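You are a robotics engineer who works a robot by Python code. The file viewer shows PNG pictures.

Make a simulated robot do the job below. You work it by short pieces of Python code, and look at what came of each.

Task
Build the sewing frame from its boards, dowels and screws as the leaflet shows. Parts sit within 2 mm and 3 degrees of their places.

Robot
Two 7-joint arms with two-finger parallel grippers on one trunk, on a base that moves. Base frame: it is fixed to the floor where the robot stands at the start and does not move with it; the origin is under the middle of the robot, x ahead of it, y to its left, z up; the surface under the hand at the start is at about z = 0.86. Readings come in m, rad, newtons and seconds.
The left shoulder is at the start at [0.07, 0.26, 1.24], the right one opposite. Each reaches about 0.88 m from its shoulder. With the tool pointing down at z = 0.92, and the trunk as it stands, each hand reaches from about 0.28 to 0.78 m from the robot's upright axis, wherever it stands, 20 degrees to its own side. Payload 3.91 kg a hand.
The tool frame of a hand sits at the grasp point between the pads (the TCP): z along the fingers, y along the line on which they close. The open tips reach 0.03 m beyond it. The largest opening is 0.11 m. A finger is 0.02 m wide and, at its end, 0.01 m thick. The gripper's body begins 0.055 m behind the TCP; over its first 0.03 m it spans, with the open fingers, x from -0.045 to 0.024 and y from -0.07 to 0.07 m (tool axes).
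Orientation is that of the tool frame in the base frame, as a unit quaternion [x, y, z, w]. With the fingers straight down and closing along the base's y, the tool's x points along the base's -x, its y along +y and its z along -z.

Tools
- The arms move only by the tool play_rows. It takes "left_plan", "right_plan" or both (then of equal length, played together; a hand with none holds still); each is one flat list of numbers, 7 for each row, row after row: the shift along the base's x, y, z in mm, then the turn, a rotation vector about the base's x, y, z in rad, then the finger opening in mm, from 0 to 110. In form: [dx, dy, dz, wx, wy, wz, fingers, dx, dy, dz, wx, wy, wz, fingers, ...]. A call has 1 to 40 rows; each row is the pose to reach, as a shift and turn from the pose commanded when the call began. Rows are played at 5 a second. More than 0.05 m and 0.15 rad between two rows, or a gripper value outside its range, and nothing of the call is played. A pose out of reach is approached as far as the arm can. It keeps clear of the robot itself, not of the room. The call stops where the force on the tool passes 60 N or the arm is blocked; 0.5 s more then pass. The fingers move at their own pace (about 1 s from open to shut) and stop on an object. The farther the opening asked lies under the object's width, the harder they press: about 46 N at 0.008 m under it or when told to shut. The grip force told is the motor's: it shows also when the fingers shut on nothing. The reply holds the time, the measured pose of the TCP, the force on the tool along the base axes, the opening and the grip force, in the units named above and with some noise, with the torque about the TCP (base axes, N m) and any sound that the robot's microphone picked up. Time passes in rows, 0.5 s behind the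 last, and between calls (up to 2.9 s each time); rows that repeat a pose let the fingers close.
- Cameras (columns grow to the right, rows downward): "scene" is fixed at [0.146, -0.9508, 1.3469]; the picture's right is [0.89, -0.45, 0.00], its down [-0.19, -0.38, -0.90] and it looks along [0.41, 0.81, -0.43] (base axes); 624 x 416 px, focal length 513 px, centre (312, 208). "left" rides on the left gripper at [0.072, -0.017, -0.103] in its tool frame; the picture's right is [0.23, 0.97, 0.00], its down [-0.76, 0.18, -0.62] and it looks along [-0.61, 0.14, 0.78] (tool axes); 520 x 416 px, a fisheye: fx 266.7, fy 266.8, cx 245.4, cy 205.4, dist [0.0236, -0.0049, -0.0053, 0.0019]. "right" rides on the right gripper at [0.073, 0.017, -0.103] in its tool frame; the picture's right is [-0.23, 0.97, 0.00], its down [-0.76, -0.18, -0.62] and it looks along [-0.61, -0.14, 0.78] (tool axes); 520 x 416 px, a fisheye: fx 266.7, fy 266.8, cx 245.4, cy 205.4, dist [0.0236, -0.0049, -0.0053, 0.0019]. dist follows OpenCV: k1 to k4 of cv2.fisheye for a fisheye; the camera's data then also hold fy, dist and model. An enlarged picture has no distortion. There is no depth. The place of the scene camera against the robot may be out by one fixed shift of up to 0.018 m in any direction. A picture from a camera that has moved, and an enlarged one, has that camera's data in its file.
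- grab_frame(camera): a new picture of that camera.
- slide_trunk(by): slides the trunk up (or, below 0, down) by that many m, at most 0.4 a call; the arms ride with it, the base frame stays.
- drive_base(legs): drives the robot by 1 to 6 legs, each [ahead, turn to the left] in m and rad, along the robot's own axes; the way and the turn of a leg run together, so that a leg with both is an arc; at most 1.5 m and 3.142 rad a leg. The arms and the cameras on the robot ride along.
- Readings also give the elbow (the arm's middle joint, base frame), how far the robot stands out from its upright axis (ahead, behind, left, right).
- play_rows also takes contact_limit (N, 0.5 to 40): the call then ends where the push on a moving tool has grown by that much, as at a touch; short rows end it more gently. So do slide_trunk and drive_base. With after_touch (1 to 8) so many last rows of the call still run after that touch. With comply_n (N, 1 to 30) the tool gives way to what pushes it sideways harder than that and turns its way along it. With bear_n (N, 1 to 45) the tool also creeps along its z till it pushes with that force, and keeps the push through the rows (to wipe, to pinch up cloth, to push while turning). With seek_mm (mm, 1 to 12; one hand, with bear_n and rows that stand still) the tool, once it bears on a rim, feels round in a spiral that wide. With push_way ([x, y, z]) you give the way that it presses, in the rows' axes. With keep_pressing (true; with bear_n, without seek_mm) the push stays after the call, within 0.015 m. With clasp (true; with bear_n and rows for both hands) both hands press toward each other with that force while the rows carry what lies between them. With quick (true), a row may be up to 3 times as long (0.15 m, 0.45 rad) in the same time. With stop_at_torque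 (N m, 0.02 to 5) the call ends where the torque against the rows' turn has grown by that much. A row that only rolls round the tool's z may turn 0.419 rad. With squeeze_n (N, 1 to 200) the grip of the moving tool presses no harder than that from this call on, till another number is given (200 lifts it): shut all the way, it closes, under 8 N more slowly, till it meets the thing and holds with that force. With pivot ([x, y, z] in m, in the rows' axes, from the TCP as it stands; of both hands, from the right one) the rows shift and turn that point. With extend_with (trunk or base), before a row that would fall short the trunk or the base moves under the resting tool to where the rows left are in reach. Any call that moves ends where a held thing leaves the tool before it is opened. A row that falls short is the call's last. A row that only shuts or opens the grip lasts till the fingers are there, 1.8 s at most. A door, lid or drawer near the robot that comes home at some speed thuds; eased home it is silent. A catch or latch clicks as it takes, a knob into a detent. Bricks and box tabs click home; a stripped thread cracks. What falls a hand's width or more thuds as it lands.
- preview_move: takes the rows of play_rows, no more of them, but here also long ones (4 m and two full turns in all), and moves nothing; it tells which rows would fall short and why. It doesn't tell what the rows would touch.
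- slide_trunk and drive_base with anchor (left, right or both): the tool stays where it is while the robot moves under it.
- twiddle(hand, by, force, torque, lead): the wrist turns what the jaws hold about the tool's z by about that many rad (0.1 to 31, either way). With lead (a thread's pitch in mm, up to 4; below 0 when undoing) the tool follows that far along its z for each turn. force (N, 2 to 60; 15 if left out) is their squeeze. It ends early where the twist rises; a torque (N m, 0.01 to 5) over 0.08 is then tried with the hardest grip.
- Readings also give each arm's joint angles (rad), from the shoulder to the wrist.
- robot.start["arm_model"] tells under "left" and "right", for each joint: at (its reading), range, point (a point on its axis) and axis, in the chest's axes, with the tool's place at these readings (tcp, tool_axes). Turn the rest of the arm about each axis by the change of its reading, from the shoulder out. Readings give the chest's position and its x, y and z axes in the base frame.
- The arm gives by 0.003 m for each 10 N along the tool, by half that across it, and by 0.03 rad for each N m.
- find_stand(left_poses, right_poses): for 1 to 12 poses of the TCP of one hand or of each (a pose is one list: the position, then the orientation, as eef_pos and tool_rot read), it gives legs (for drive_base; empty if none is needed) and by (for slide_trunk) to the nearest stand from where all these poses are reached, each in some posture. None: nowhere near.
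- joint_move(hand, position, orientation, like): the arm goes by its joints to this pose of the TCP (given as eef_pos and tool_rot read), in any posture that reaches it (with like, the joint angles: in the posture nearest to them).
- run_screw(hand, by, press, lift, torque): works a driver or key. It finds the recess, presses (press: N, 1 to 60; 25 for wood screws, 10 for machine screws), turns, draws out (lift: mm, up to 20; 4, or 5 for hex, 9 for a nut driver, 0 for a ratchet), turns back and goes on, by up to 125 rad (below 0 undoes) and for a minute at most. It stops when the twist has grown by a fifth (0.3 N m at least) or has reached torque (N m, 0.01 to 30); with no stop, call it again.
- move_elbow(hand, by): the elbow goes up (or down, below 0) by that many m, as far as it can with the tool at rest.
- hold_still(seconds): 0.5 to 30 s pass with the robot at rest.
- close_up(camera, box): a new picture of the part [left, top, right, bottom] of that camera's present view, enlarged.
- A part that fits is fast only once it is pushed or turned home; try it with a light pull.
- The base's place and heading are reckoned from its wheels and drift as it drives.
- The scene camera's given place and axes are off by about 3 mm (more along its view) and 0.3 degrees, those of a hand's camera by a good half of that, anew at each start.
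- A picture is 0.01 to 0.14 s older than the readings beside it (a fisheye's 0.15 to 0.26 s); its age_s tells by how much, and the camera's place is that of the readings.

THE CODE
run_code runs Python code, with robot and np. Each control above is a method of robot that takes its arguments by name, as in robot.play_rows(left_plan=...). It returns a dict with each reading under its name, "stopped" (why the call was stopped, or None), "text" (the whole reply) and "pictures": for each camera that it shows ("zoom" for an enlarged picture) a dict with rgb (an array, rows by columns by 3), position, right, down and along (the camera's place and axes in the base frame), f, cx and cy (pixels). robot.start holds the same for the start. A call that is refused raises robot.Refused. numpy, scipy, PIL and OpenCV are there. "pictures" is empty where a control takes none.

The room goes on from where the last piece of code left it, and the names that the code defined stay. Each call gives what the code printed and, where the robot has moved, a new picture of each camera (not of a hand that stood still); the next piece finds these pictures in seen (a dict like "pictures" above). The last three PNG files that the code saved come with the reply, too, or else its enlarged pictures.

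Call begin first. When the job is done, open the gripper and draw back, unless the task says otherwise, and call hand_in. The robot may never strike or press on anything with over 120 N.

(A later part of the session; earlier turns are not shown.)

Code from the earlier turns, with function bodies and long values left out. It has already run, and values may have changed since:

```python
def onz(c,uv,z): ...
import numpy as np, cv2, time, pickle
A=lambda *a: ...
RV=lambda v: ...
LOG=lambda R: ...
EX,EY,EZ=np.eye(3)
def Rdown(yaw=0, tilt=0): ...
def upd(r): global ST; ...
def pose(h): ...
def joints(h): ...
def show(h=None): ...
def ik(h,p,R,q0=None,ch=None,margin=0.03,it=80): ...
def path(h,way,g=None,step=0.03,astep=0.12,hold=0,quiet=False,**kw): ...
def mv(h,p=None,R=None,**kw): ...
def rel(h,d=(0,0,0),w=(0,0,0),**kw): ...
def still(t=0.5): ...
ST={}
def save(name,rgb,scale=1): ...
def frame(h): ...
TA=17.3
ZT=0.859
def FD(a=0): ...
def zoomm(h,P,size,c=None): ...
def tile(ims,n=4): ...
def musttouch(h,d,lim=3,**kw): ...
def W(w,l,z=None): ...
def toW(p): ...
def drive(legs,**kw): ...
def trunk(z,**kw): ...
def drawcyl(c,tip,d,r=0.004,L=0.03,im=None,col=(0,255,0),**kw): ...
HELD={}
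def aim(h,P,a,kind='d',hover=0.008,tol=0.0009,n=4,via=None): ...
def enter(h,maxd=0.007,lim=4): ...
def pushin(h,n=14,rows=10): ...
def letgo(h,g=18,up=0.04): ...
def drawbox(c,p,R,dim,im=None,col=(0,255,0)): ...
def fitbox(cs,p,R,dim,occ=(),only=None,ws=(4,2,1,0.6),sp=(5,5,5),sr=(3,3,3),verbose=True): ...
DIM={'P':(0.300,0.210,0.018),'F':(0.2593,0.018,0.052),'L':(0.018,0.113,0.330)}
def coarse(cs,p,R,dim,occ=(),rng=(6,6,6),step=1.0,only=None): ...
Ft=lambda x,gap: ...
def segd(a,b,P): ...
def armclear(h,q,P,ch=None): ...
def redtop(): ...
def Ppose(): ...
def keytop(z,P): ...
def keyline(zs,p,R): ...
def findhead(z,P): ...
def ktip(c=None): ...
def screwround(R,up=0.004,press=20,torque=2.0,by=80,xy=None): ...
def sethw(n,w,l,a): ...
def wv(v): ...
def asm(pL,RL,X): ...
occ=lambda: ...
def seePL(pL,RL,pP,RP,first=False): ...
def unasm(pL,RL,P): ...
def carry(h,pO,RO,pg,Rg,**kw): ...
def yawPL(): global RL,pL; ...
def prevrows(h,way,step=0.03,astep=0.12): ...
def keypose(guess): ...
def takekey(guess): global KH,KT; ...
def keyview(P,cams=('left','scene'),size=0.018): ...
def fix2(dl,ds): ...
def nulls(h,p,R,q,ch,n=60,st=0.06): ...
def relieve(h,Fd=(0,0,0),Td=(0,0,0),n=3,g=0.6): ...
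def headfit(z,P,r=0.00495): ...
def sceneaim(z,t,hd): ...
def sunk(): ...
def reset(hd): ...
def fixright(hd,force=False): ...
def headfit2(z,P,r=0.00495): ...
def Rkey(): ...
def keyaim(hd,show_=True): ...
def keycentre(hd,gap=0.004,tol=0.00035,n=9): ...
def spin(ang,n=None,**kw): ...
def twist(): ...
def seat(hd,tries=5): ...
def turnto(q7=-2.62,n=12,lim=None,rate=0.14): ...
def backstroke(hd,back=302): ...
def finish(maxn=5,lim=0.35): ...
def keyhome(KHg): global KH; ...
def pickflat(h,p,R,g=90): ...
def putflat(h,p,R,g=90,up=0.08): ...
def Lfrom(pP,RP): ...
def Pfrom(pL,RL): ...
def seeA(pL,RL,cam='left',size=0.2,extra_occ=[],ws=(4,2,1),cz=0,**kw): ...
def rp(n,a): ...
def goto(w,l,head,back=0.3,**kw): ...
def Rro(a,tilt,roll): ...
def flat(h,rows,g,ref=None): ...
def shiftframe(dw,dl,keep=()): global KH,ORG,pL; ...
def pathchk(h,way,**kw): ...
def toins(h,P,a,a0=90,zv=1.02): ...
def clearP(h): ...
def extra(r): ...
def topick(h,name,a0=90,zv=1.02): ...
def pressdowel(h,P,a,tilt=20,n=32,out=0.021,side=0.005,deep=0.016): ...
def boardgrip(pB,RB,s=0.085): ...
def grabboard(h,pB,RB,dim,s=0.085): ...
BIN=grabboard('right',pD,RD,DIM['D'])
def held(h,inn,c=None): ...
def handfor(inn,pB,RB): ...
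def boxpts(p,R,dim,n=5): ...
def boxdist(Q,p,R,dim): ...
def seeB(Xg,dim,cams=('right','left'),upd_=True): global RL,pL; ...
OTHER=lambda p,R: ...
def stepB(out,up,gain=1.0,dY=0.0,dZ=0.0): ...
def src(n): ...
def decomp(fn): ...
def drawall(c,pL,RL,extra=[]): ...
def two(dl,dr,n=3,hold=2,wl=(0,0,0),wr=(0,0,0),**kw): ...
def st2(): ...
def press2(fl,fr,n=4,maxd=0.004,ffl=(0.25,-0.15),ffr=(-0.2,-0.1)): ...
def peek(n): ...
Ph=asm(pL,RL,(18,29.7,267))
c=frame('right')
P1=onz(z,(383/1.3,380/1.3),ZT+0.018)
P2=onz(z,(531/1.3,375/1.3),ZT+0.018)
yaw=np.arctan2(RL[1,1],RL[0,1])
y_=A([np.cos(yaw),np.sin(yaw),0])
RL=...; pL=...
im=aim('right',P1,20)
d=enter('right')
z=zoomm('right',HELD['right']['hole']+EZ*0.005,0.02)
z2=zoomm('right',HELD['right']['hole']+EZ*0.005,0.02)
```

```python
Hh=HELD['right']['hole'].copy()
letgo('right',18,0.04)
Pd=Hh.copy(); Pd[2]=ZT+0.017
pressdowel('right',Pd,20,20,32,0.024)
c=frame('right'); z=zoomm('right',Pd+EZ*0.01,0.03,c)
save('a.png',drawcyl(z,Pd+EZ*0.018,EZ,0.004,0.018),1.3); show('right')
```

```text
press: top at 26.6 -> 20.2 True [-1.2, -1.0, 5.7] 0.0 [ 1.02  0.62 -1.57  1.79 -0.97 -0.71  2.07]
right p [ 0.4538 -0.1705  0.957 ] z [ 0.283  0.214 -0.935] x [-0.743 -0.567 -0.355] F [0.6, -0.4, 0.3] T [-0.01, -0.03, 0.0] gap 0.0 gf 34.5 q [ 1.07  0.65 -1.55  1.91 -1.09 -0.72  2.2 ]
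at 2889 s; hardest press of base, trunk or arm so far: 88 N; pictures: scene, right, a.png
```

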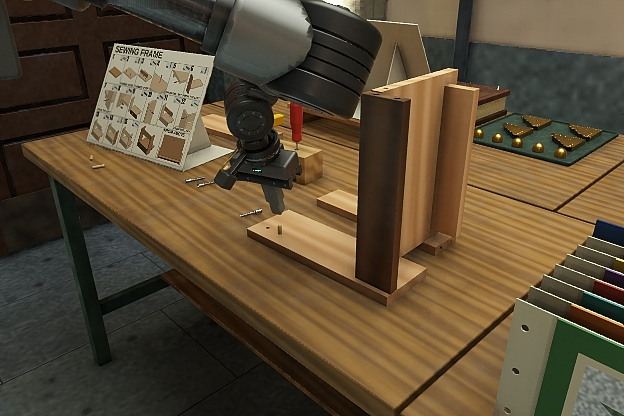

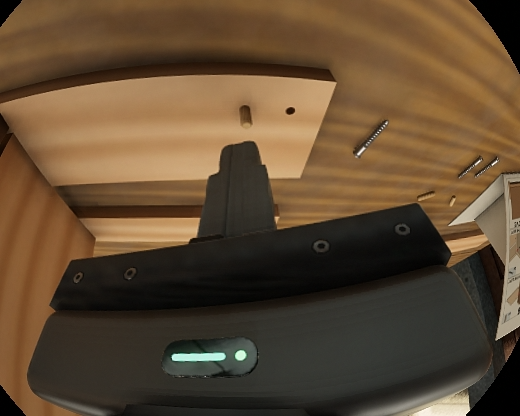

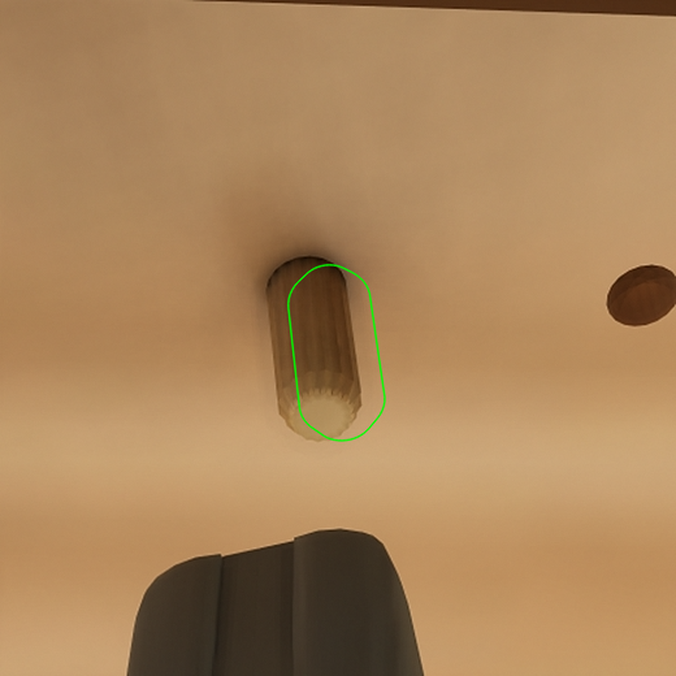

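```python
p,R=pose('right')
mv('right',W(0.46,-0.30,1.06),Rdown(TA+20,15),g=90,hold=1); still(0.6)
c=frame('right')
pC=W(0.585,-0.385,ZT+0.009); RC=np.c_[-FD(90),EZ,np.cross(-FD(90),EZ)]
z=zoomm('right',pC,0.17,c)
OCC=lambda: occ()+[(*Pfrom(pL,RL),DIM['P']),(asm(pL,RL,(168,17.7,35)),RL,DIM['D'])]
pC=coarse([z],pC,RC,DIM['C'],OCC(),rng=(0.012,0.012,0.002),step=0.002) if False else pC
pC,RC=fitbox([z],pC,RC,DIM['C'],OCC()+[(pL,RL,DIM['L'])],ws=(10,6,3,1),sp=(8,8,0.7),sr=(0.15,0.15,3))
print(toW(pC),wv(RC[:,0]))
save('a.png',drawall(z,pL,RL,[(pC,RC,DIM['C'])]),1.5)
for a in (90,-90):
    Rg=Rdown(TA+a,0); pg=pC+FD(90)*0.03; pg[2]=0.89
    print(a,prevrows('right',[(pg+EZ*0.12,Rg),(pg,Rg)])[:400])
```

```text
fit shift [ 6.4 -5.8 -0.8] turn [-0.04 -0.03  0.92] 0-1+1:42/80 0+1-1:43/62 0+1+1:49/76 1+1-1:7/8 2-1+1:23/23
[ 0.5914 -0.3908  0.8672] [ 0.0161 -0.9999  0.0007]
90 right hand would fall short: row 13, 14, 15 (row 13: joint 3 at its end (1 is at the shoulder); short by 0.026 m and 0.0 rad; the last pose is in reach with the trunk moved by -0.05 m; with extend_with the robot looks for a place from which the rows are in reach)
-90 right hand would fall short: row 21 (row 21: the arm is stretched; short by 0.02 m and 0.0 rad; the last pose is in reach with the trunk moved by -0.05 m; with extend_with the robot looks for a place from which the rows are in reach)
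at 2892 s; hardest press of base, trunk or arm so far: 88 N; pictures: scene, right, a.png
```

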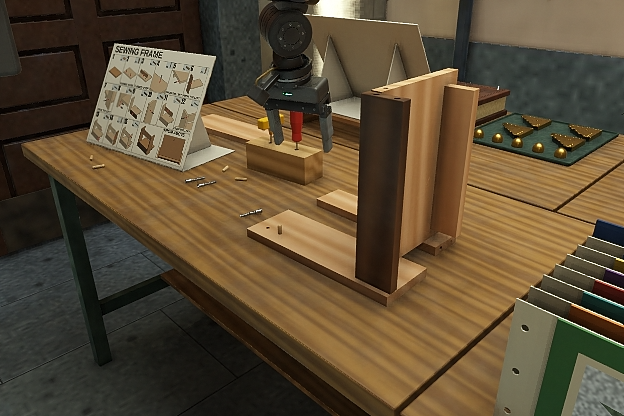

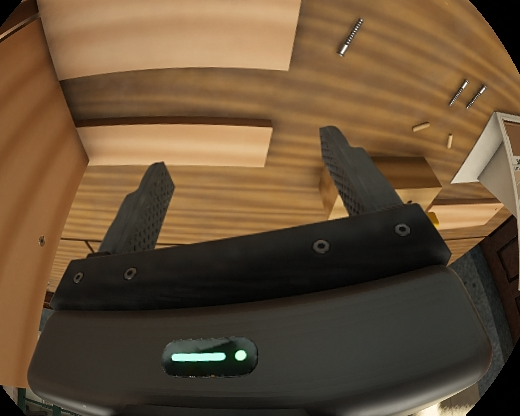

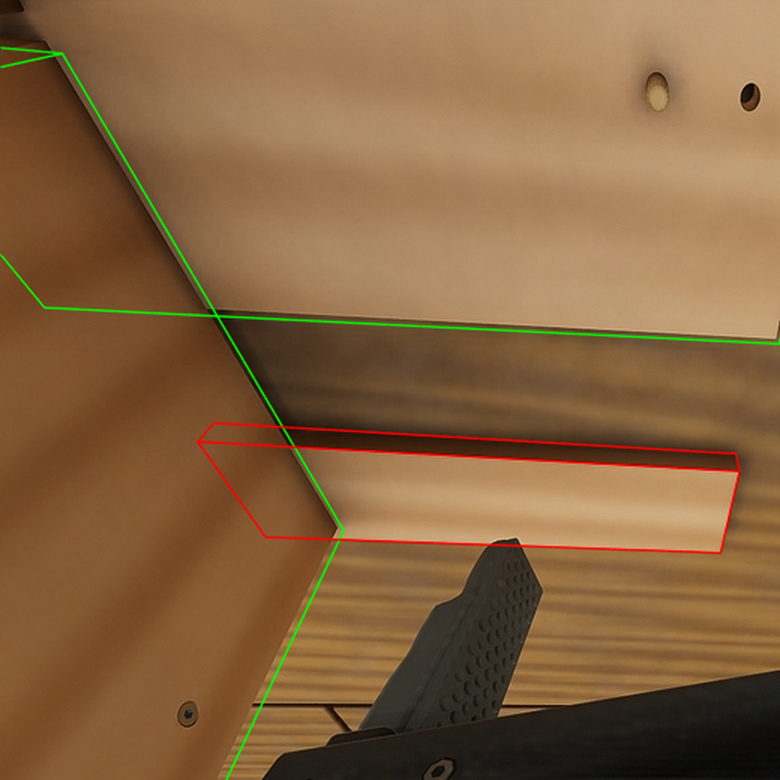

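```python
for n in ['armclear','links','boxpts','boxdist','chat','clearP','Pfrom','handboxes','carry','moveobj']: peek(n)
```

```text
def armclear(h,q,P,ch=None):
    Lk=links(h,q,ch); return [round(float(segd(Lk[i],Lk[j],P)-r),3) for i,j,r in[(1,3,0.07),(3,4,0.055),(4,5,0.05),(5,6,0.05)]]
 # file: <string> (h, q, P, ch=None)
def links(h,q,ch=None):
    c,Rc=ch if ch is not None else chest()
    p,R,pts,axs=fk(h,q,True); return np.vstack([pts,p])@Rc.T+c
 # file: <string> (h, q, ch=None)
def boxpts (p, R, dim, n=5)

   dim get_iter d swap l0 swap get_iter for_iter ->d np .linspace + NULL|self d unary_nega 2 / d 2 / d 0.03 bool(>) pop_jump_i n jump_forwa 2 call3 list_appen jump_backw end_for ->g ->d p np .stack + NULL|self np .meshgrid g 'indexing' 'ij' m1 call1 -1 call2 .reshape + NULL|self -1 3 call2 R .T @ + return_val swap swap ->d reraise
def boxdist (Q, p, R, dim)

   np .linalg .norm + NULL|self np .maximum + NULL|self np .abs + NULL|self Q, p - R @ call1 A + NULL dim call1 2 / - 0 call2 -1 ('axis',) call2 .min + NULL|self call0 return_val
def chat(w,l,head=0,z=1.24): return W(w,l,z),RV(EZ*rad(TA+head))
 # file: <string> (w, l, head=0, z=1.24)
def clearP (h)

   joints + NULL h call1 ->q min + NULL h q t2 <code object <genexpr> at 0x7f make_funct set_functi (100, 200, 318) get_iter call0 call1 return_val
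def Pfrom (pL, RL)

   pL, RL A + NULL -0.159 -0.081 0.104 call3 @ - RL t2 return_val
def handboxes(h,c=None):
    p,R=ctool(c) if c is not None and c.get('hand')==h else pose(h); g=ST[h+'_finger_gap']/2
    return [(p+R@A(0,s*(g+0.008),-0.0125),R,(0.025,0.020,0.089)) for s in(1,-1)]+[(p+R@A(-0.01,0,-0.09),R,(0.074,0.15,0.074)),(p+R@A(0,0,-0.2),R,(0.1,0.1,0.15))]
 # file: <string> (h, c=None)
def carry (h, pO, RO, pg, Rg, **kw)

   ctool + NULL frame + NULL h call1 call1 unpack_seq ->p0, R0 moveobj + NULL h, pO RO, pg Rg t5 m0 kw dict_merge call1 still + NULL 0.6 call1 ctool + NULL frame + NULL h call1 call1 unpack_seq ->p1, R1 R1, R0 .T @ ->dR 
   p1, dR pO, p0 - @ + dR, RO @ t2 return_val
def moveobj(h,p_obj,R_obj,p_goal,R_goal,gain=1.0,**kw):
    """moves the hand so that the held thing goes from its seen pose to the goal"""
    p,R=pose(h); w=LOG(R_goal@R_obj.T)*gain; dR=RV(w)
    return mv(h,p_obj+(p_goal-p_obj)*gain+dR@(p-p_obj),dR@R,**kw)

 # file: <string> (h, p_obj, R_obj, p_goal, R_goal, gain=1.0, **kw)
at 2892 s; hardest press of base, trunk or arm so far: 88 N; pictures: none, as the robot has not moved
```

```python
PARTS={'L':(9,56.5,165),'P':(168,137.5,61),'F':(168,218,26),'D':(168,17.7,35)}
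def parts(pL,RL): return [(asm(pL,RL,c),RL,DIM[k[0] if k!='R' else 'L']) for k,c in PARTS.items()]
def cloud(pL,RL,n=9): return np.vstack([boxpts(*b,n) for b in parts(pL,RL)])
def simway(h,way,P=None,ch=None,q=None,n=4):
    q=joints(h) if q is None else q; p0,R0=pose(h) if ch is None else way[0]
    for p1,R1 in way:
        m=9;em=0
        for i in range(1,n+1):
            q,e=ik(h,p0+(p1-p0)*i/n,RV(LOG(R1@R0.T)*i/n)@R0,q,ch); em=max(em,e)
            if P is not None: m=min(m,min(armclear(h,q,P,ch)))
        print('  ',toW(p1).round(3),'q',q.round(2),'err %.3f'%em,'clear',m); p0,R0=p1,R1
    return q
trunk(1.32,anchor='both')
for a in (90,-90):
    Rg=Rdown(TA+a,0); pg=pC+FD(90)*0.03; pg[2]=0.89
    way=[(pg+EZ*0.15+FD(90)*0.05-FD(0)*0.05,Rg),(pg+EZ*0.05,Rg),(pg,Rg),(pg+FD(90)*0.045,Rg),(pg+FD(90)*0.045+EZ*0.08,Rg),(W(0.4,-0.15,0.98),Rg),(W(0.305,0.01,0.97),Rg),(W(0.305,0.01,0.89),Rg)]
    print(a,prevrows('right',way[:5])[:400]); simway('right',way,cloud(pL,RL))
```

```text
trunk  1.3185
90 right hand would fall short: row 19, 20 (row 19: joint 3 at its end (1 is at the shoulder); short by 0.01 m and 0.0 rad; another posture of the arm reaches the last pose; with extend_with the robot looks for a place from which the rows are in reach)
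   [ 0.541 -0.311  1.04 ] q [ 1.69  0.21 -1.94  1.07 -1.32  0.27  0.82] err 0.000 clear 0.108
   [ 0.591 -0.361  0.94 ] q [ 1.46 -0.02 -2.38  0.36 -1.09  0.68  0.55] err 0.000 clear 0.08
   [ 0.591 -0.361  0.89 ] q [ 1.37 -0.04 -2.54  0.34 -0.88  0.76  0.72] err 0.003 clear 0.08
   [ 0.591 -0.316  0.89 ] q [ 1.38 -0.1  -2.54  0.35 -0.89  0.74  0.78] err 0.004 clear 0.091
   [ 0.591 -0.316  0.97 ] q [ 1.54 -0.04 -2.34  0.5  -1.11  0.64  0.66] err 0.001 clear 0.125
   [ 0.4  -0.15  0.98] q [ 1.52  0.07 -1.76  1.57 -1.38 -0.05  1.45] err 0.000 clear 0.096
   [0.305 0.01  0.97 ] q [ 1.46 -0.34 -1.75  1.43 -1.42 -0.08  1.73] err 0.000 clear 0.133
   [0.305 0.01  0.89 ] q [ 1.32 -0.36 -1.89  1.29 -1.29 -0.16  1.61] err 0.000 clear 0.231
-90 right hand would fall short: row 7, 8, 9, 10, 11, 12, 13, 14, 15, 16, 17, 18, 19, 20, 21, 22, 23, 24, 25, 26, 27, 28, 29 (row 7: joint 5, 7 at its end (1 is at the shoulder); short by 0.003 m and 0.087 rad; another posture of the arm reaches the last pose; with extend_with the robot looks for a place from which the rows are in reach)
   [ 0.541 -0.311  1.04 ] q [ 1.5  -0.13 -2.54  0.06 -1.44  1.11  2.97] err 0.119 clear 0.082
   [ 0.591 -0.361  0.94 ] q [ 1.3   0.06 -0.43  0.06 -1.1  -1.08  2.63] err 0.022 clear 0.018
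   [ 0.591 -0.361  0.89 ] q [ 1.2   0.05 -0.33  0.09 -0.84 -1.13  2.38] err 0.000 clear 0.021
   [ 0.591 -0.316  0.89 ] q [ 1.2  -0.02 -0.34  0.09 -0.81 -1.14  2.43] err 0.000 clear 0.038
   [ 0.591 -0.316  0.97 ] q [ 1.35 -0.   -0.45  0.06 -1.2  -1.1   2.79] err 0.000 clear 0.058
   [ 0.4  -0.15  0.98] q [ 1.04 -0.35  0.33  0.37 -1.44 -1.98  2.97] err 0.109 clear 0.099
   [0.305 0.01  0.97 ] q [ 1.19 -0.37  0.08  0.14 -1.44 -1.47  2.97] err 0.194 clear 0.162
   [0.305 0.01  0.89 ] q [ 0.31 -0.36 -0.8   1.48 -0.05 -1.95  2.43] err 0.171 clear 0.116
at 2893 s; hardest press of base, trunk or arm so far: 88 N; pictures: scene
```

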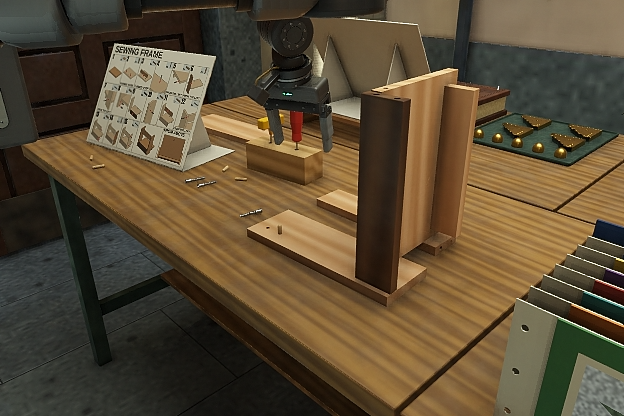

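```python
drive([(0.03,0)])
Rg=Rdown(TA+90.9,0); pg=pC+FD(90)*0.03; pg[2]=0.89
way=[(pg+EZ*0.15+FD(90)*0.05-FD(0)*0.05,Rg),(pg+EZ*0.06,Rg),(pg,Rg),(pg+FD(90)*0.05,Rg)]
t=prevrows('right',way); print(t)
assert t.startswith('every')
path('right',way[:2],g=96,hold=1); still(0.6)
c=frame('right')
pC,RC=fitbox([c],pC,RC,DIM['C'],OCC()+[(pL,RL,DIM['L'])],ws=(8,4,2,1),sp=(8,8,0.7),sr=(0.15,0.15,3))
print(toW(pC),wv(RC[:,0])); show('right')
save('a.png',drawall(c,pL,RL,[(pC,RC,DIM['C'])]),1.8)
```

```text
drive  (array([-0.0596, -0.0972]), -2.93, 1.3188)
every row is in reach
  fit shift [ 2.7 -1.   0.5] turn [ 0.09 -0.01  0.02] 0+1-1:59/60 0+1+1:54/54
[ 0.5941 -0.3918  0.8677] [ 0.0165 -0.9999 -0.0009]
right p [ 0.6662 -0.1521  0.9529] z [-0.     0.003 -1.   ] x [ 0.32  -0.948 -0.003] F [-0.3, 0.8, -1.2] T [-0.01, 0.02, -0.02] gap 0.0958 gf 0.0 q [ 1.58  0.19 -2.16  0.87 -1.09  0.37  0.7 ]
at 2899 s; hardest press of base, trunk or arm so far: 88 N; pictures: scene, right, left, a.png
```

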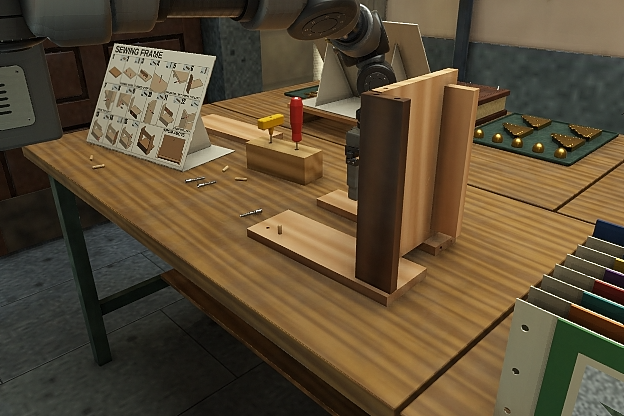

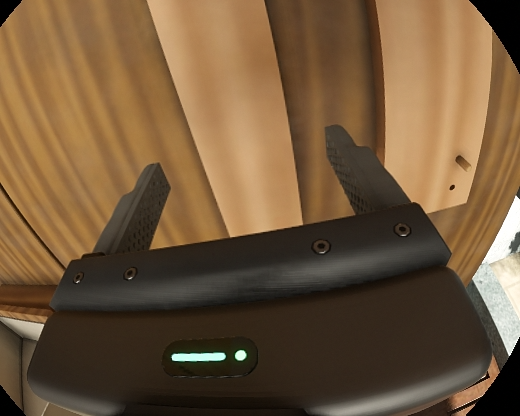

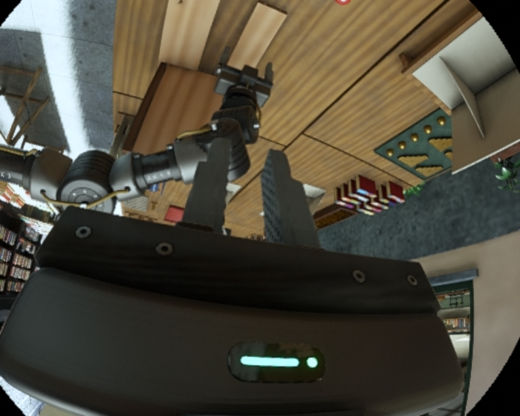

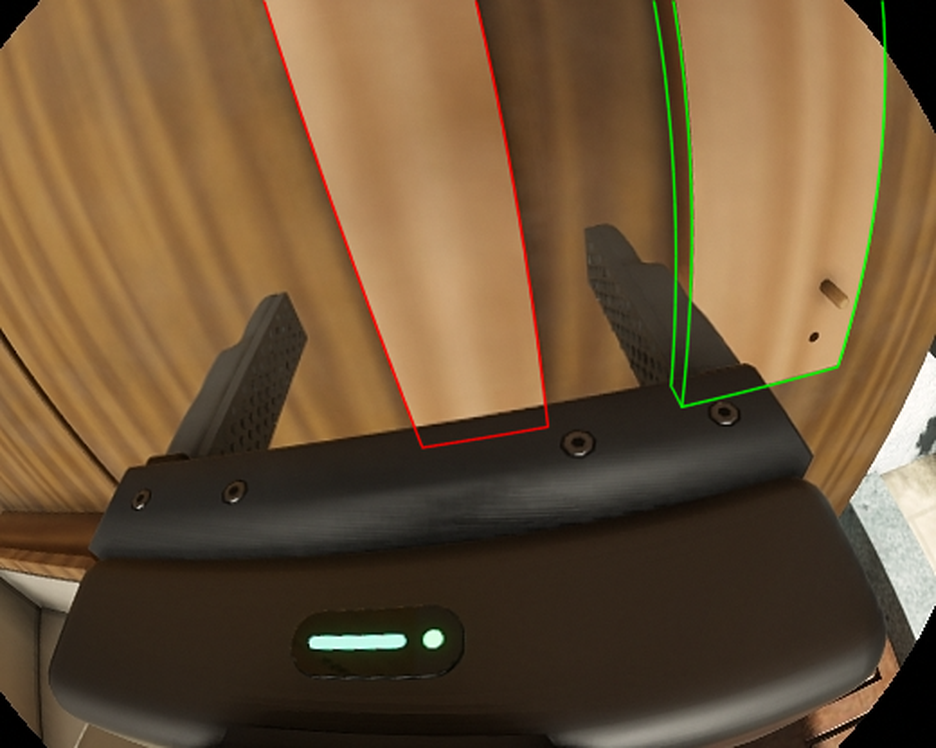

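```python
pg=pC+RC[:,0]*-0.03
pickflat('right',pg,Rg,g=90)
still(0.5); show('right')
r=rel('right',-RC[:,0]*0.06,step=0.004,contact_limit=12,hold=1); print(r['stopped'])
still(0.6); show('right')
cl=frame('left'); save('a.png',tile([zoomm('left',asm(pL,RL,(18,200,61)),0.12,cl)['rgb'],zoomm('scene',asm(pL,RL,(18,150,61)),0.14)['rgb']],2),1.2)
```

```text
gap 0.0698
right p [ 0.6696 -0.1527  0.8915] z [-0.006 -0.001 -1.   ] x [ 0.313 -0.95  -0.001] F [0.8, -1.3, 1.3] T [0.46, 0.07, 0.12] gap 0.0698 gf 46.3 q [ 1.44  0.1  -2.23  0.64 -1.02  0.44  0.64]
None
right p [ 0.6512 -0.0981  0.891 ] z [-0.002 -0.006 -1.   ] x [ 0.31  -0.951  0.005] F [2.7, -3.9, -0.2] T [-0.61, -0.03, -0.02] gap 0.0698 gf 46.5 q [ 1.43 -0.   -2.22  0.6  -1.06  0.42  0.7 ]
at 2910 s; hardest press of base, trunk or arm so far: 88 N; pictures: scene, right, a.png
```

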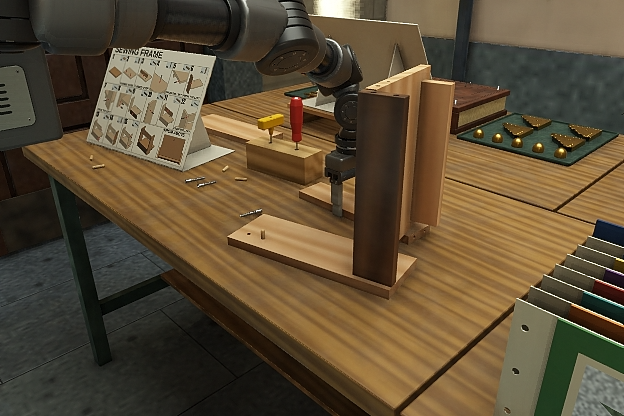

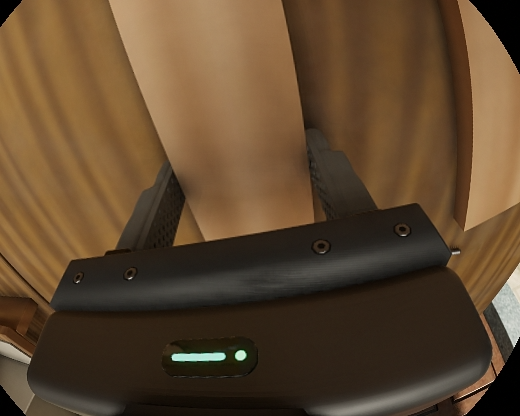

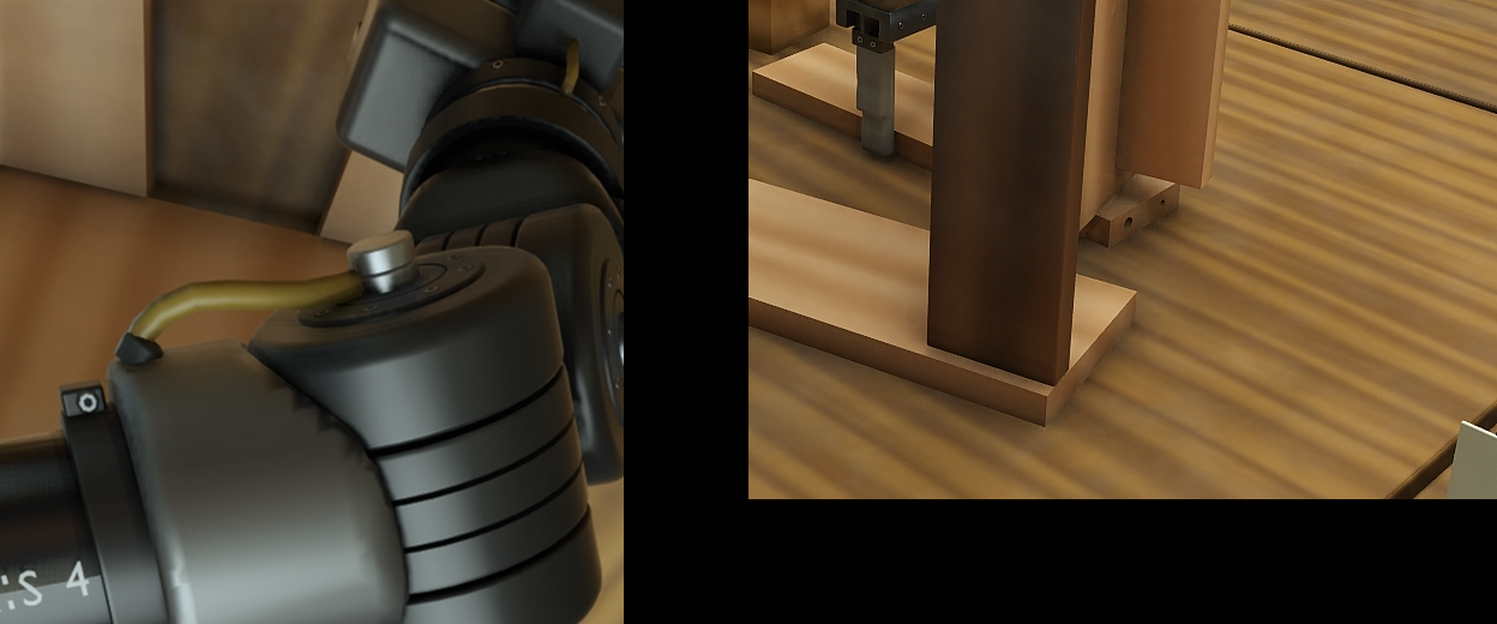

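```python
r=rel('right',RC[:,0]*0.055,step=0.004,contact_limit=14,hold=1); print(r['stopped'])
still(0.6); show('right')
mv('left',W(0.36,-0.10,1.22),Rdown(TA-65,35),g=0,hold=1); still(0.6)
cl=frame('left'); z=zoomm('left',asm(pL,RL,(18,56,200)),0.2,cl)
save('a.png',drawall(z,pL,RL),1.5); show('left')
```

```text
None
right p [ 0.6682 -0.1448  0.8908] z [-0.004  0.005 -1.   ] x [ 0.317 -0.948 -0.006] F [-0.2, 4.8, -0.1] T [-0.25, -0.01, 0.11] gap 0.0698 gf 45.5 q [ 1.44  0.1  -2.21  0.63 -1.03  0.42  0.63]
left p [0.3699 0.0244 1.2191] z [ 0.385 -0.427 -0.818] x [-0.554  0.602 -0.575] F [-0.8, 0.3, 0.5] T [0.01, -0.01, -0.01] gap 0.0002 gf 35.6 q [ 1.98  0.39 -1.57  2.32 -1.03 -0.1   2.5 ]
at 2917 s; hardest press of base, trunk or arm so far: 88 N; pictures: scene, right, left, a.png
```

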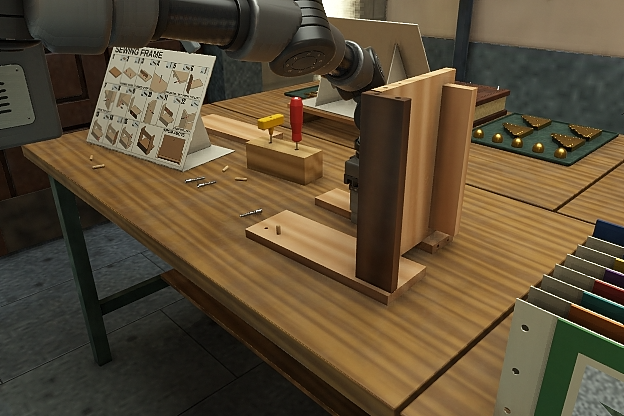

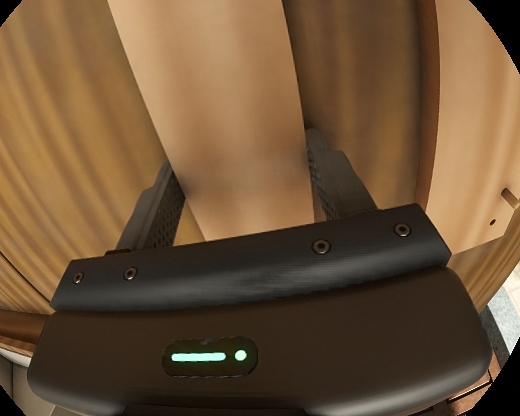

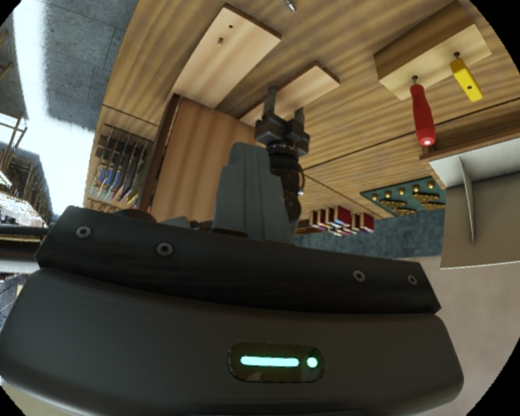

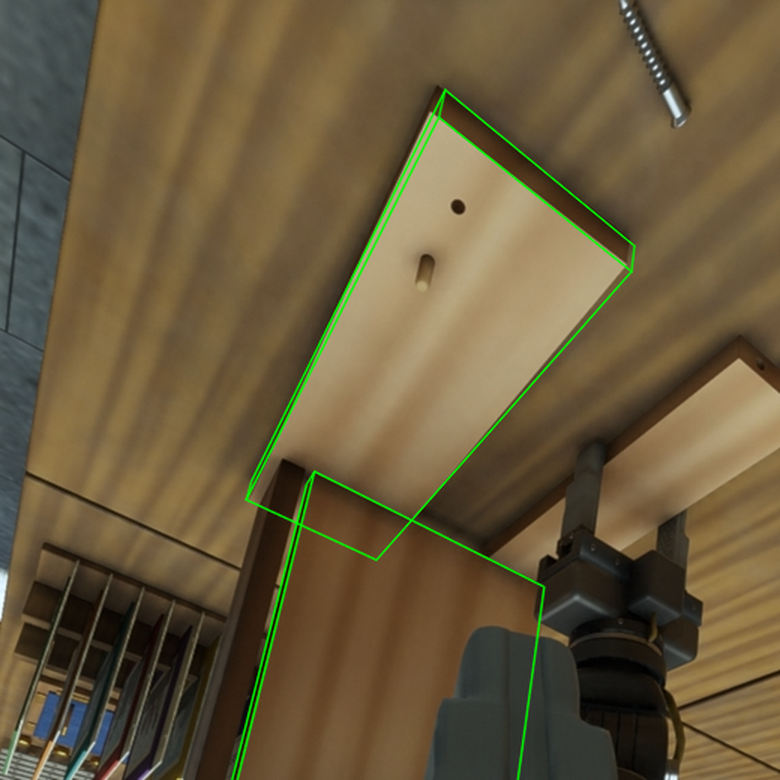

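```python
pL,RL=fitbox([z],pL,RL,DIM['L'],OCC(),sp=(5,5,0.7),sr=(0.2,0.2,3))
Rl_=Rdown(TA-65,25); Pp=asm(pL,RL,(18,65,300)); pp=Pp-Rl_@A([0.01,0,0.03])
way=[(pp+EZ*0.08,Rl_),(pp+EZ*0.012,Rl_),(pp-EZ*0.01,Rl_)]
t=prevrows('left',way); print(t); assert t.startswith('every')
path('left',way[:2],hold=1)
musttouch('left',(0,0,-0.02),3,step=0.001); still(0.5)
for i in range(4):
    F=A(ST['left_mean force']); 
    upd(robot.play_rows(left_plan=[float(F[0]*0.1),float(F[1]*0.1),float(np.clip((F[2]-24)*0.3,-4,4)),0,0,0,0]*4))
still(0.5); st2()
r=rel('right',-RC[:,0]*0.03,step=0.004,contact_limit=14,hold=1); print(r['stopped'])
still(0.6); st2()
```

```text
fit shift [-0.7 -0.7 -0.9] turn [-0.4   0.02  0.82] 0-1-1:3/8 0-1+1:0/8 0+1+1:1/8 1-1+1:2/3 1+1-1:37/37 1+1+1:37/37 2-1-1:5/90 2+1-1:59/90 2+1+1:68/71
every row is in reach
   l [ 0.4271 -0.2663  0.9095] F [-0.3  1.6 22.5] T [-0.04 -0.07  0.  ]   r [ 0.5928 -0.3551  0.8917] F [ 2.6 -1.3 -0. ] T [-0.36  0.01  0.25]
None
   l [ 0.4265 -0.2665  0.9087] F [-0.8  4.7 23.2] T [ 0.11 -0.01  0.04]   r [ 0.5912 -0.3297  0.8907] F [ 1.8 -8.5  0.4] T [-0.24 -0.25  0.19]
at 2930 s; hardest press of base, trunk or arm so far: 88 N; pictures: scene, right, left
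```

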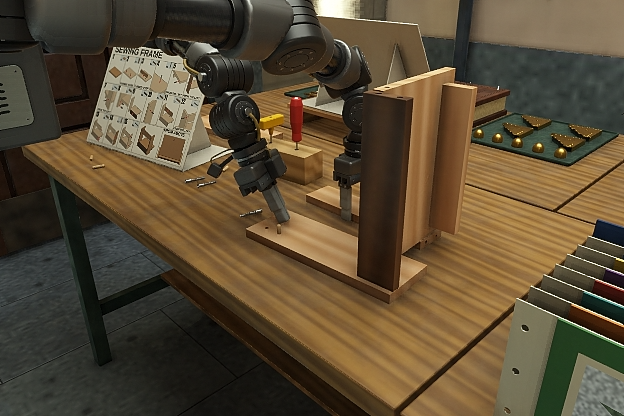

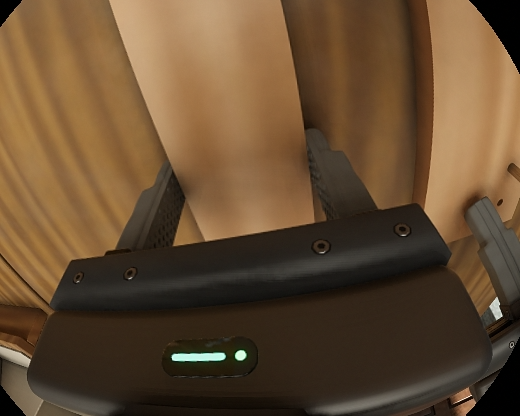

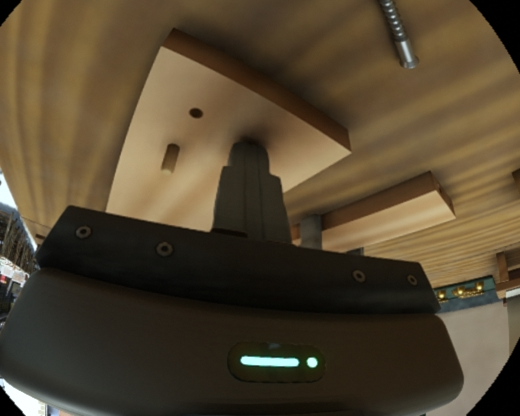

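```python
r=rel('right',-RC[:,0]*0.04,step=0.003,contact_limit=14,hold=1); print(r['stopped'])
still(0.6); st2()
save('a.png',tile([zoomm('left',asm(pL,RL,(18,200,61)),0.12)['rgb'],zoomm('scene',asm(pL,RL,(18,150,61)),0.14)['rgb']],2),1.2)
```

```text
None
   l [ 0.4266 -0.2641  0.91  ] F [ 0.3  5.2 22.1] T [ 0.09 -0.02  0.02]   r [ 0.5918 -0.2866  0.8914] F [-0.7  0.1  0.2] T [-0.09  0.02 -0.01]
at 2935 s; hardest press of base, trunk or arm so far: 88 N; pictures: scene, right, a.png
```

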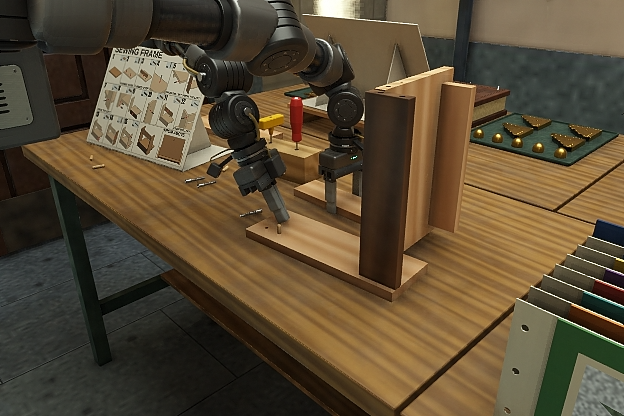

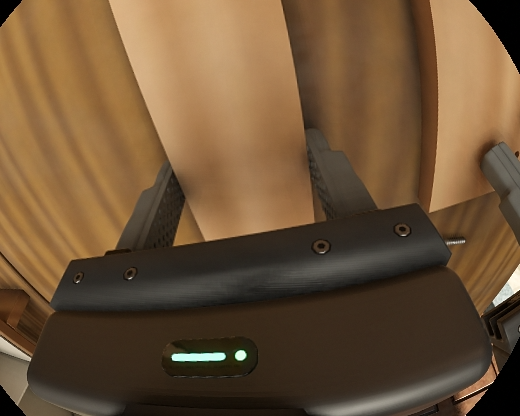

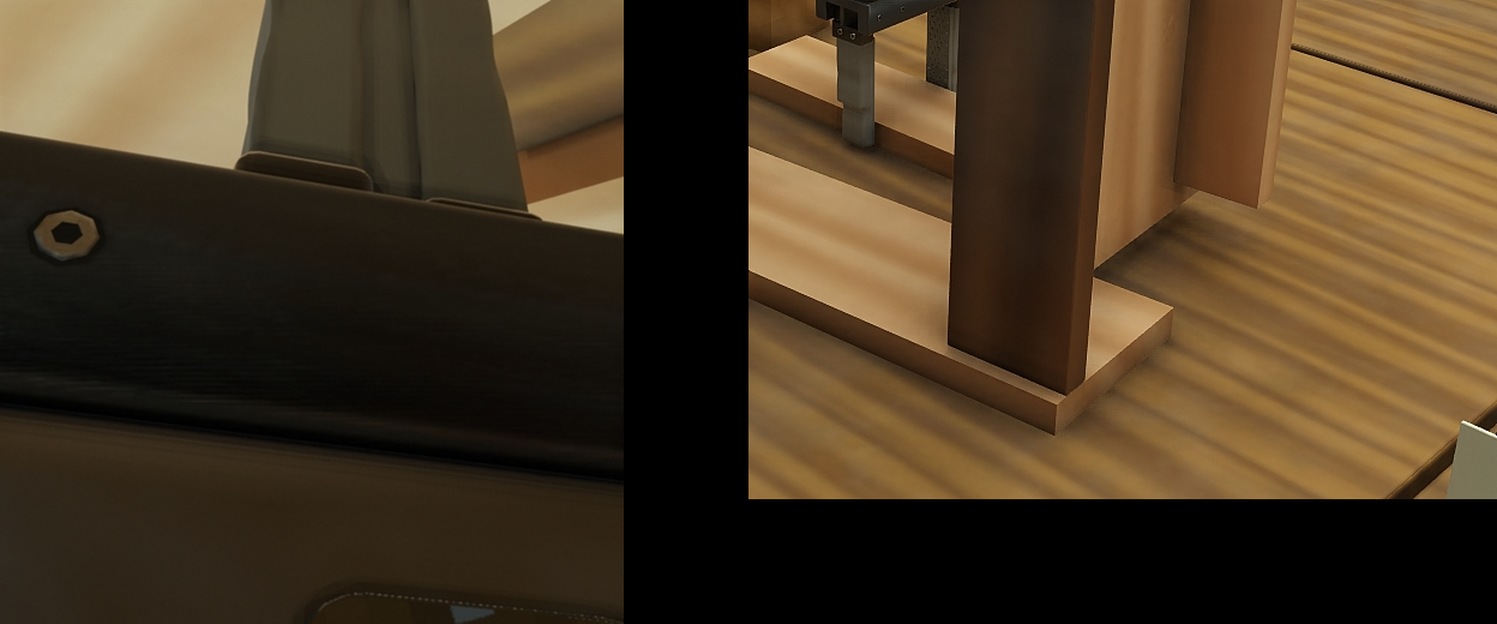

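```python
for i in range(4):
    F=A(ST['left_mean force'])
    upd(robot.play_rows(left_plan=[float(F[0]*0.12),float(F[1]*0.12),float(np.clip((F[2]+2)*0.25,-4,4)),0,0,0,0]*4))
st2()
rel('left',(0,0,0.02),step=0.004,quiet=True)
path('left',[(pose('left')[0]+EZ*0.08+FD(90)*0.03,None),(W(0.36,-0.05,1.22),Rdown(TA-65,35)),(W(0.45,0.05,1.36),Rdown(TA-65,35))],g=20,hold=1)
r=rel('right',(0,0,0.06),step=0.006,contact_limit=8,hold=1); print(r['stopped'])
still(0.6); st2()
pL,RL=seeA(pL,RL,'left',size=0.25)
```

```text
l [ 0.4258 -0.2642  0.9103] F [-0.2 -0.2  0.1] T [-0.01  0.03  0.  ]   r [ 0.5936 -0.2882  0.8909] F [-0.5 -0.1  0.6] T [-0.32  0.11 -0.01]
None
   l [0.4507 0.0498 1.3588] F [-0.1 -0.2  0.4] T [ 0.02 -0.01 -0.03]   r [ 0.5923 -0.2868  0.9507] F [ 0.2  0.1 -2.8] T [ 0.05 -0.01 -0.03]
  fit shift [1.5 1.1 1. ] turn [-0.46  1.97  0.42] 0-1+1:2/8 0+1+1:1/8 1-1+1:1/9 1+1-1:34/37 1+1+1:35/37 2+1-1:14/90 2+1+1:13/67
  L [ 0.4306 -0.4044  0.8667] up [0.035 0.018] yaw 4.09
at 2949 s; hardest press of base, trunk or arm so far: 88 N; pictures: scene, right, left, a.png
```

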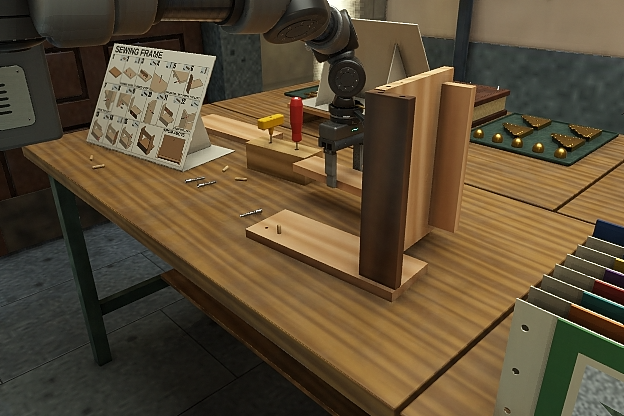

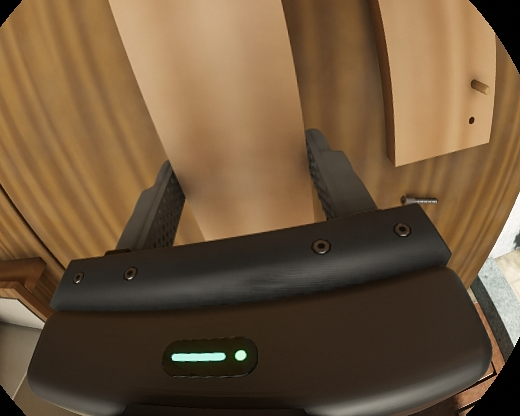

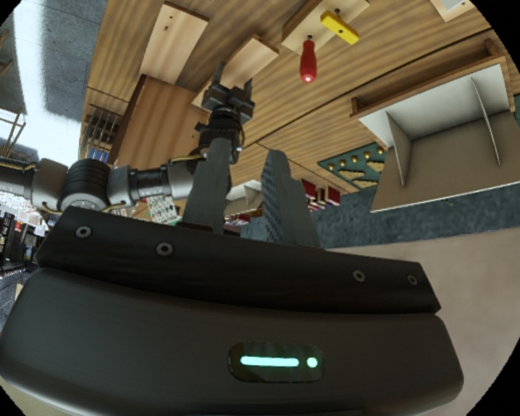

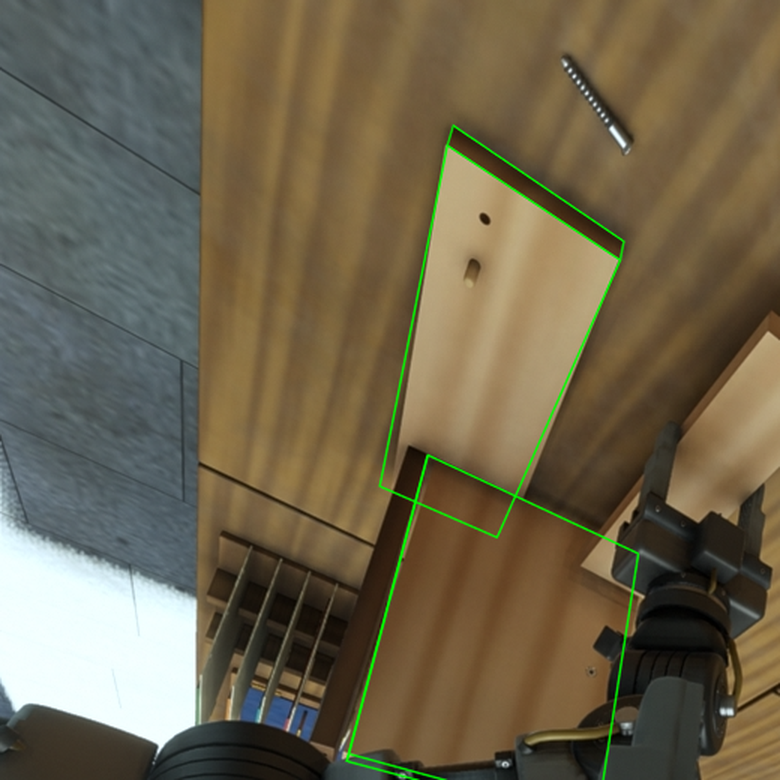

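```python
p,R=pose('right')
path('right',[(W(0.50,-0.27,0.965),R),(W(0.42,-0.16,0.965),R)],step=0.02)
drive([(-0.065,0)])
Rg2=Rdown(TA+90,0)
way=[(W(0.305,-0.05,0.95),Rg2),(W(0.305,-0.05,0.885),Rg2)]
print(prevrows('right',way)); simway('right',way)
still(0.5); st2()
```

```text
drive  (array([-0.1242, -0.0915]), -2.88, 1.3262)
every row is in reach
   [ 0.305 -0.05   0.95 ] q [ 1.51 -0.2  -1.91  1.52 -1.24 -0.04  1.68] err 0.000 clear 9
   [ 0.305 -0.05   0.885] q [ 1.39 -0.23 -2.01  1.39 -1.15 -0.1   1.59] err 0.000 clear 9
   l [0.3857 0.0538 1.36  ] F [ 0.1  0.4 -0.2] T [-0.02 -0.02  0.  ]   r [ 0.3556 -0.155   0.9662] F [ 0.  -0.5 -2.8] T [ 0.05 -0.04  0.01]
at 2954 s; hardest press of base, trunk or arm so far: 88 N; pictures: scene, right, left
```

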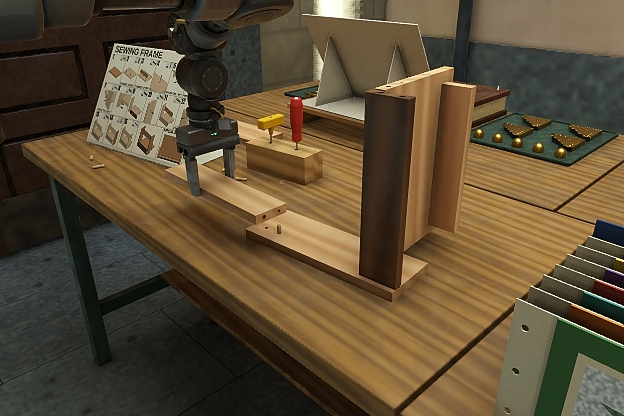

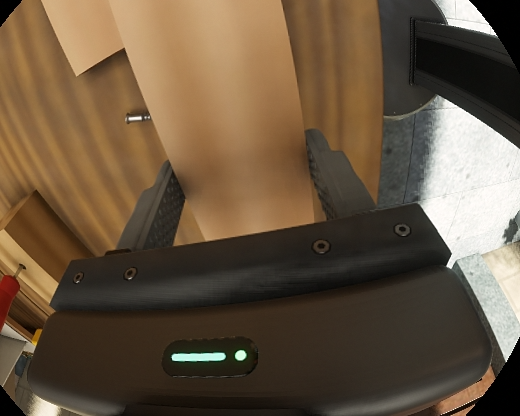

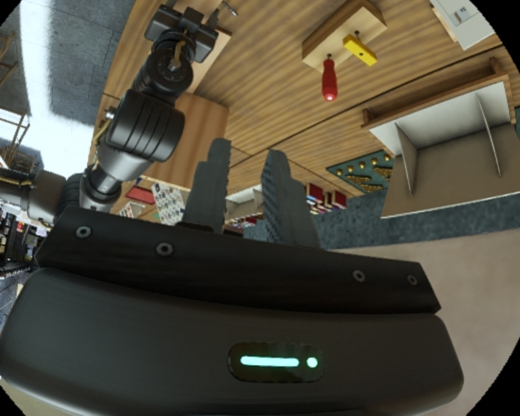

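```python
mv('right',W(0.305,-0.045,0.94),Rg2,step=0.02)
putflat('right',W(0.305,-0.045,0.89),Rg2,g=90,up=0.08)
pC=W(0.305,-0.075,ZT+0.009); RC=np.c_[-FD(90),EZ,np.cross(-FD(90),EZ)]
print(np.linalg.det(RC), wv(RC[:,2]))
pg,Rg=boardgrip(pC,RC); print(toW(pg))
print('D in tool was',BIN[1].round(2),' now',(Rg.T@RC).round(2))
way=[(W(0.31,-0.1,1.0),Rg2)]+[(W(0.31,-0.1,1.0),Rro(90,25,-60)),(W(0.31,-0.1,1.0),Rro(90,45,-120)),(pg+EZ*0.06-FD(90)*0.02,Rg)]
print(prevrows('right',way+[(pg,Rg)])); simway('right',way+[(pg,Rg)],cloud(pL,RL))
```

```text
down at 0.8916
1.0 [-1. -0.  0.]
[ 0.305  -0.0266  0.8859]
D in tool was [[-0.65 -0.76 -0.  ]
 [ 0.   -0.    1.  ]
 [-0.76  0.65  0.  ]]  now [[-0.64  0.77  0.  ]
 [-0.    0.   -1.  ]
 [-0.77 -0.64  0.  ]]
every row is in reach
   [ 0.31 -0.1   1.  ] q [ 1.62 -0.05 -1.86  1.73 -1.28  0.    1.72] err 0.000 clear 0.179
   [ 0.31 -0.1   1.  ] q [ 1.56  0.24 -1.88  1.92 -0.84 -0.12  0.51] err 0.000 clear 0.106
   [ 0.31 -0.1   1.  ] q [ 1.46  0.43 -1.95  1.95 -0.43 -0.09 -0.79] err 0.000 clear 0.085
   [ 0.305 -0.047  0.946] q [ 1.38  0.28 -2.1   1.8  -0.17 -0.1  -1.89] err 0.000 clear 0.063
   [ 0.305 -0.027  0.886] q [ 1.25  0.2  -2.13  1.62 -0.12 -0.06 -1.97] err 0.000 clear 0.062
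at 2962 s; hardest press of base, trunk or arm so far: 88 N; pictures: scene, right
```

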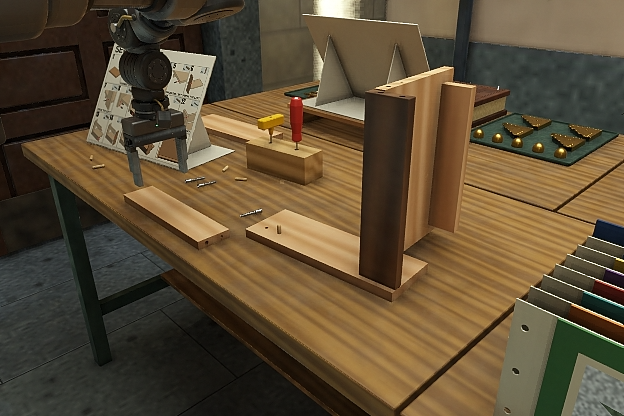

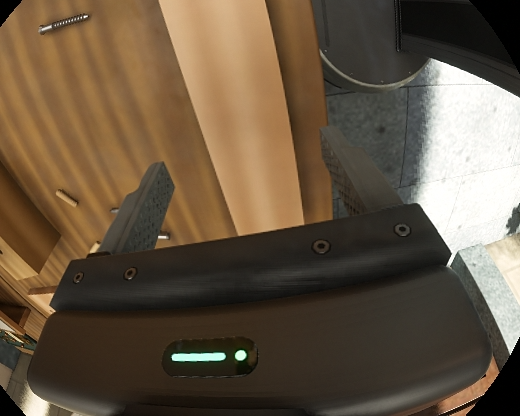

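```python
RC=np.c_[-FD(90),-EZ,FD(0)]; print(np.linalg.det(RC))
path('right',way,g=90,hold=1); still(0.6)
c=frame('right'); z=zoomm('right',pC-RC[:,0]*0.11,0.08,c)
pC,RC=fitbox([z,c],pC,RC,DIM['C'],occ(),ws=(8,4,2,1),sp=(8,8,0.7),sr=(0.15,0.15,3))
print(toW(pC),wv(RC[:,0]))
save('a.png',tile([drawbox(z,pC,RC,DIM['C']),drawbox(c,pC,RC,DIM['C'])],2),1.3); show('right')
```

```text
1.0
  fit shift [-1.7  5.7  1.5] turn [ 0.09 -0.    0.36] 0-1-1:61/76 0-1+1:80/80 2-1-1:45/46
[ 0.3033 -0.0693  0.8695] [ 0.0063 -1.     -0.0015]
right p [0.2993 0.0614 0.945 ] z [-0.228  0.734 -0.64 ] x [-0.187  0.612  0.768] F [0.4, 0.0, -0.3] T [-0.04, 0.01, 0.01] gap 0.0898 gf 0.0 q [ 1.39  0.27 -2.13  1.8  -0.14 -0.1  -1.88]
at 2969 s; hardest press of base, trunk or arm so far: 88 N; pictures: scene, right, a.png
```

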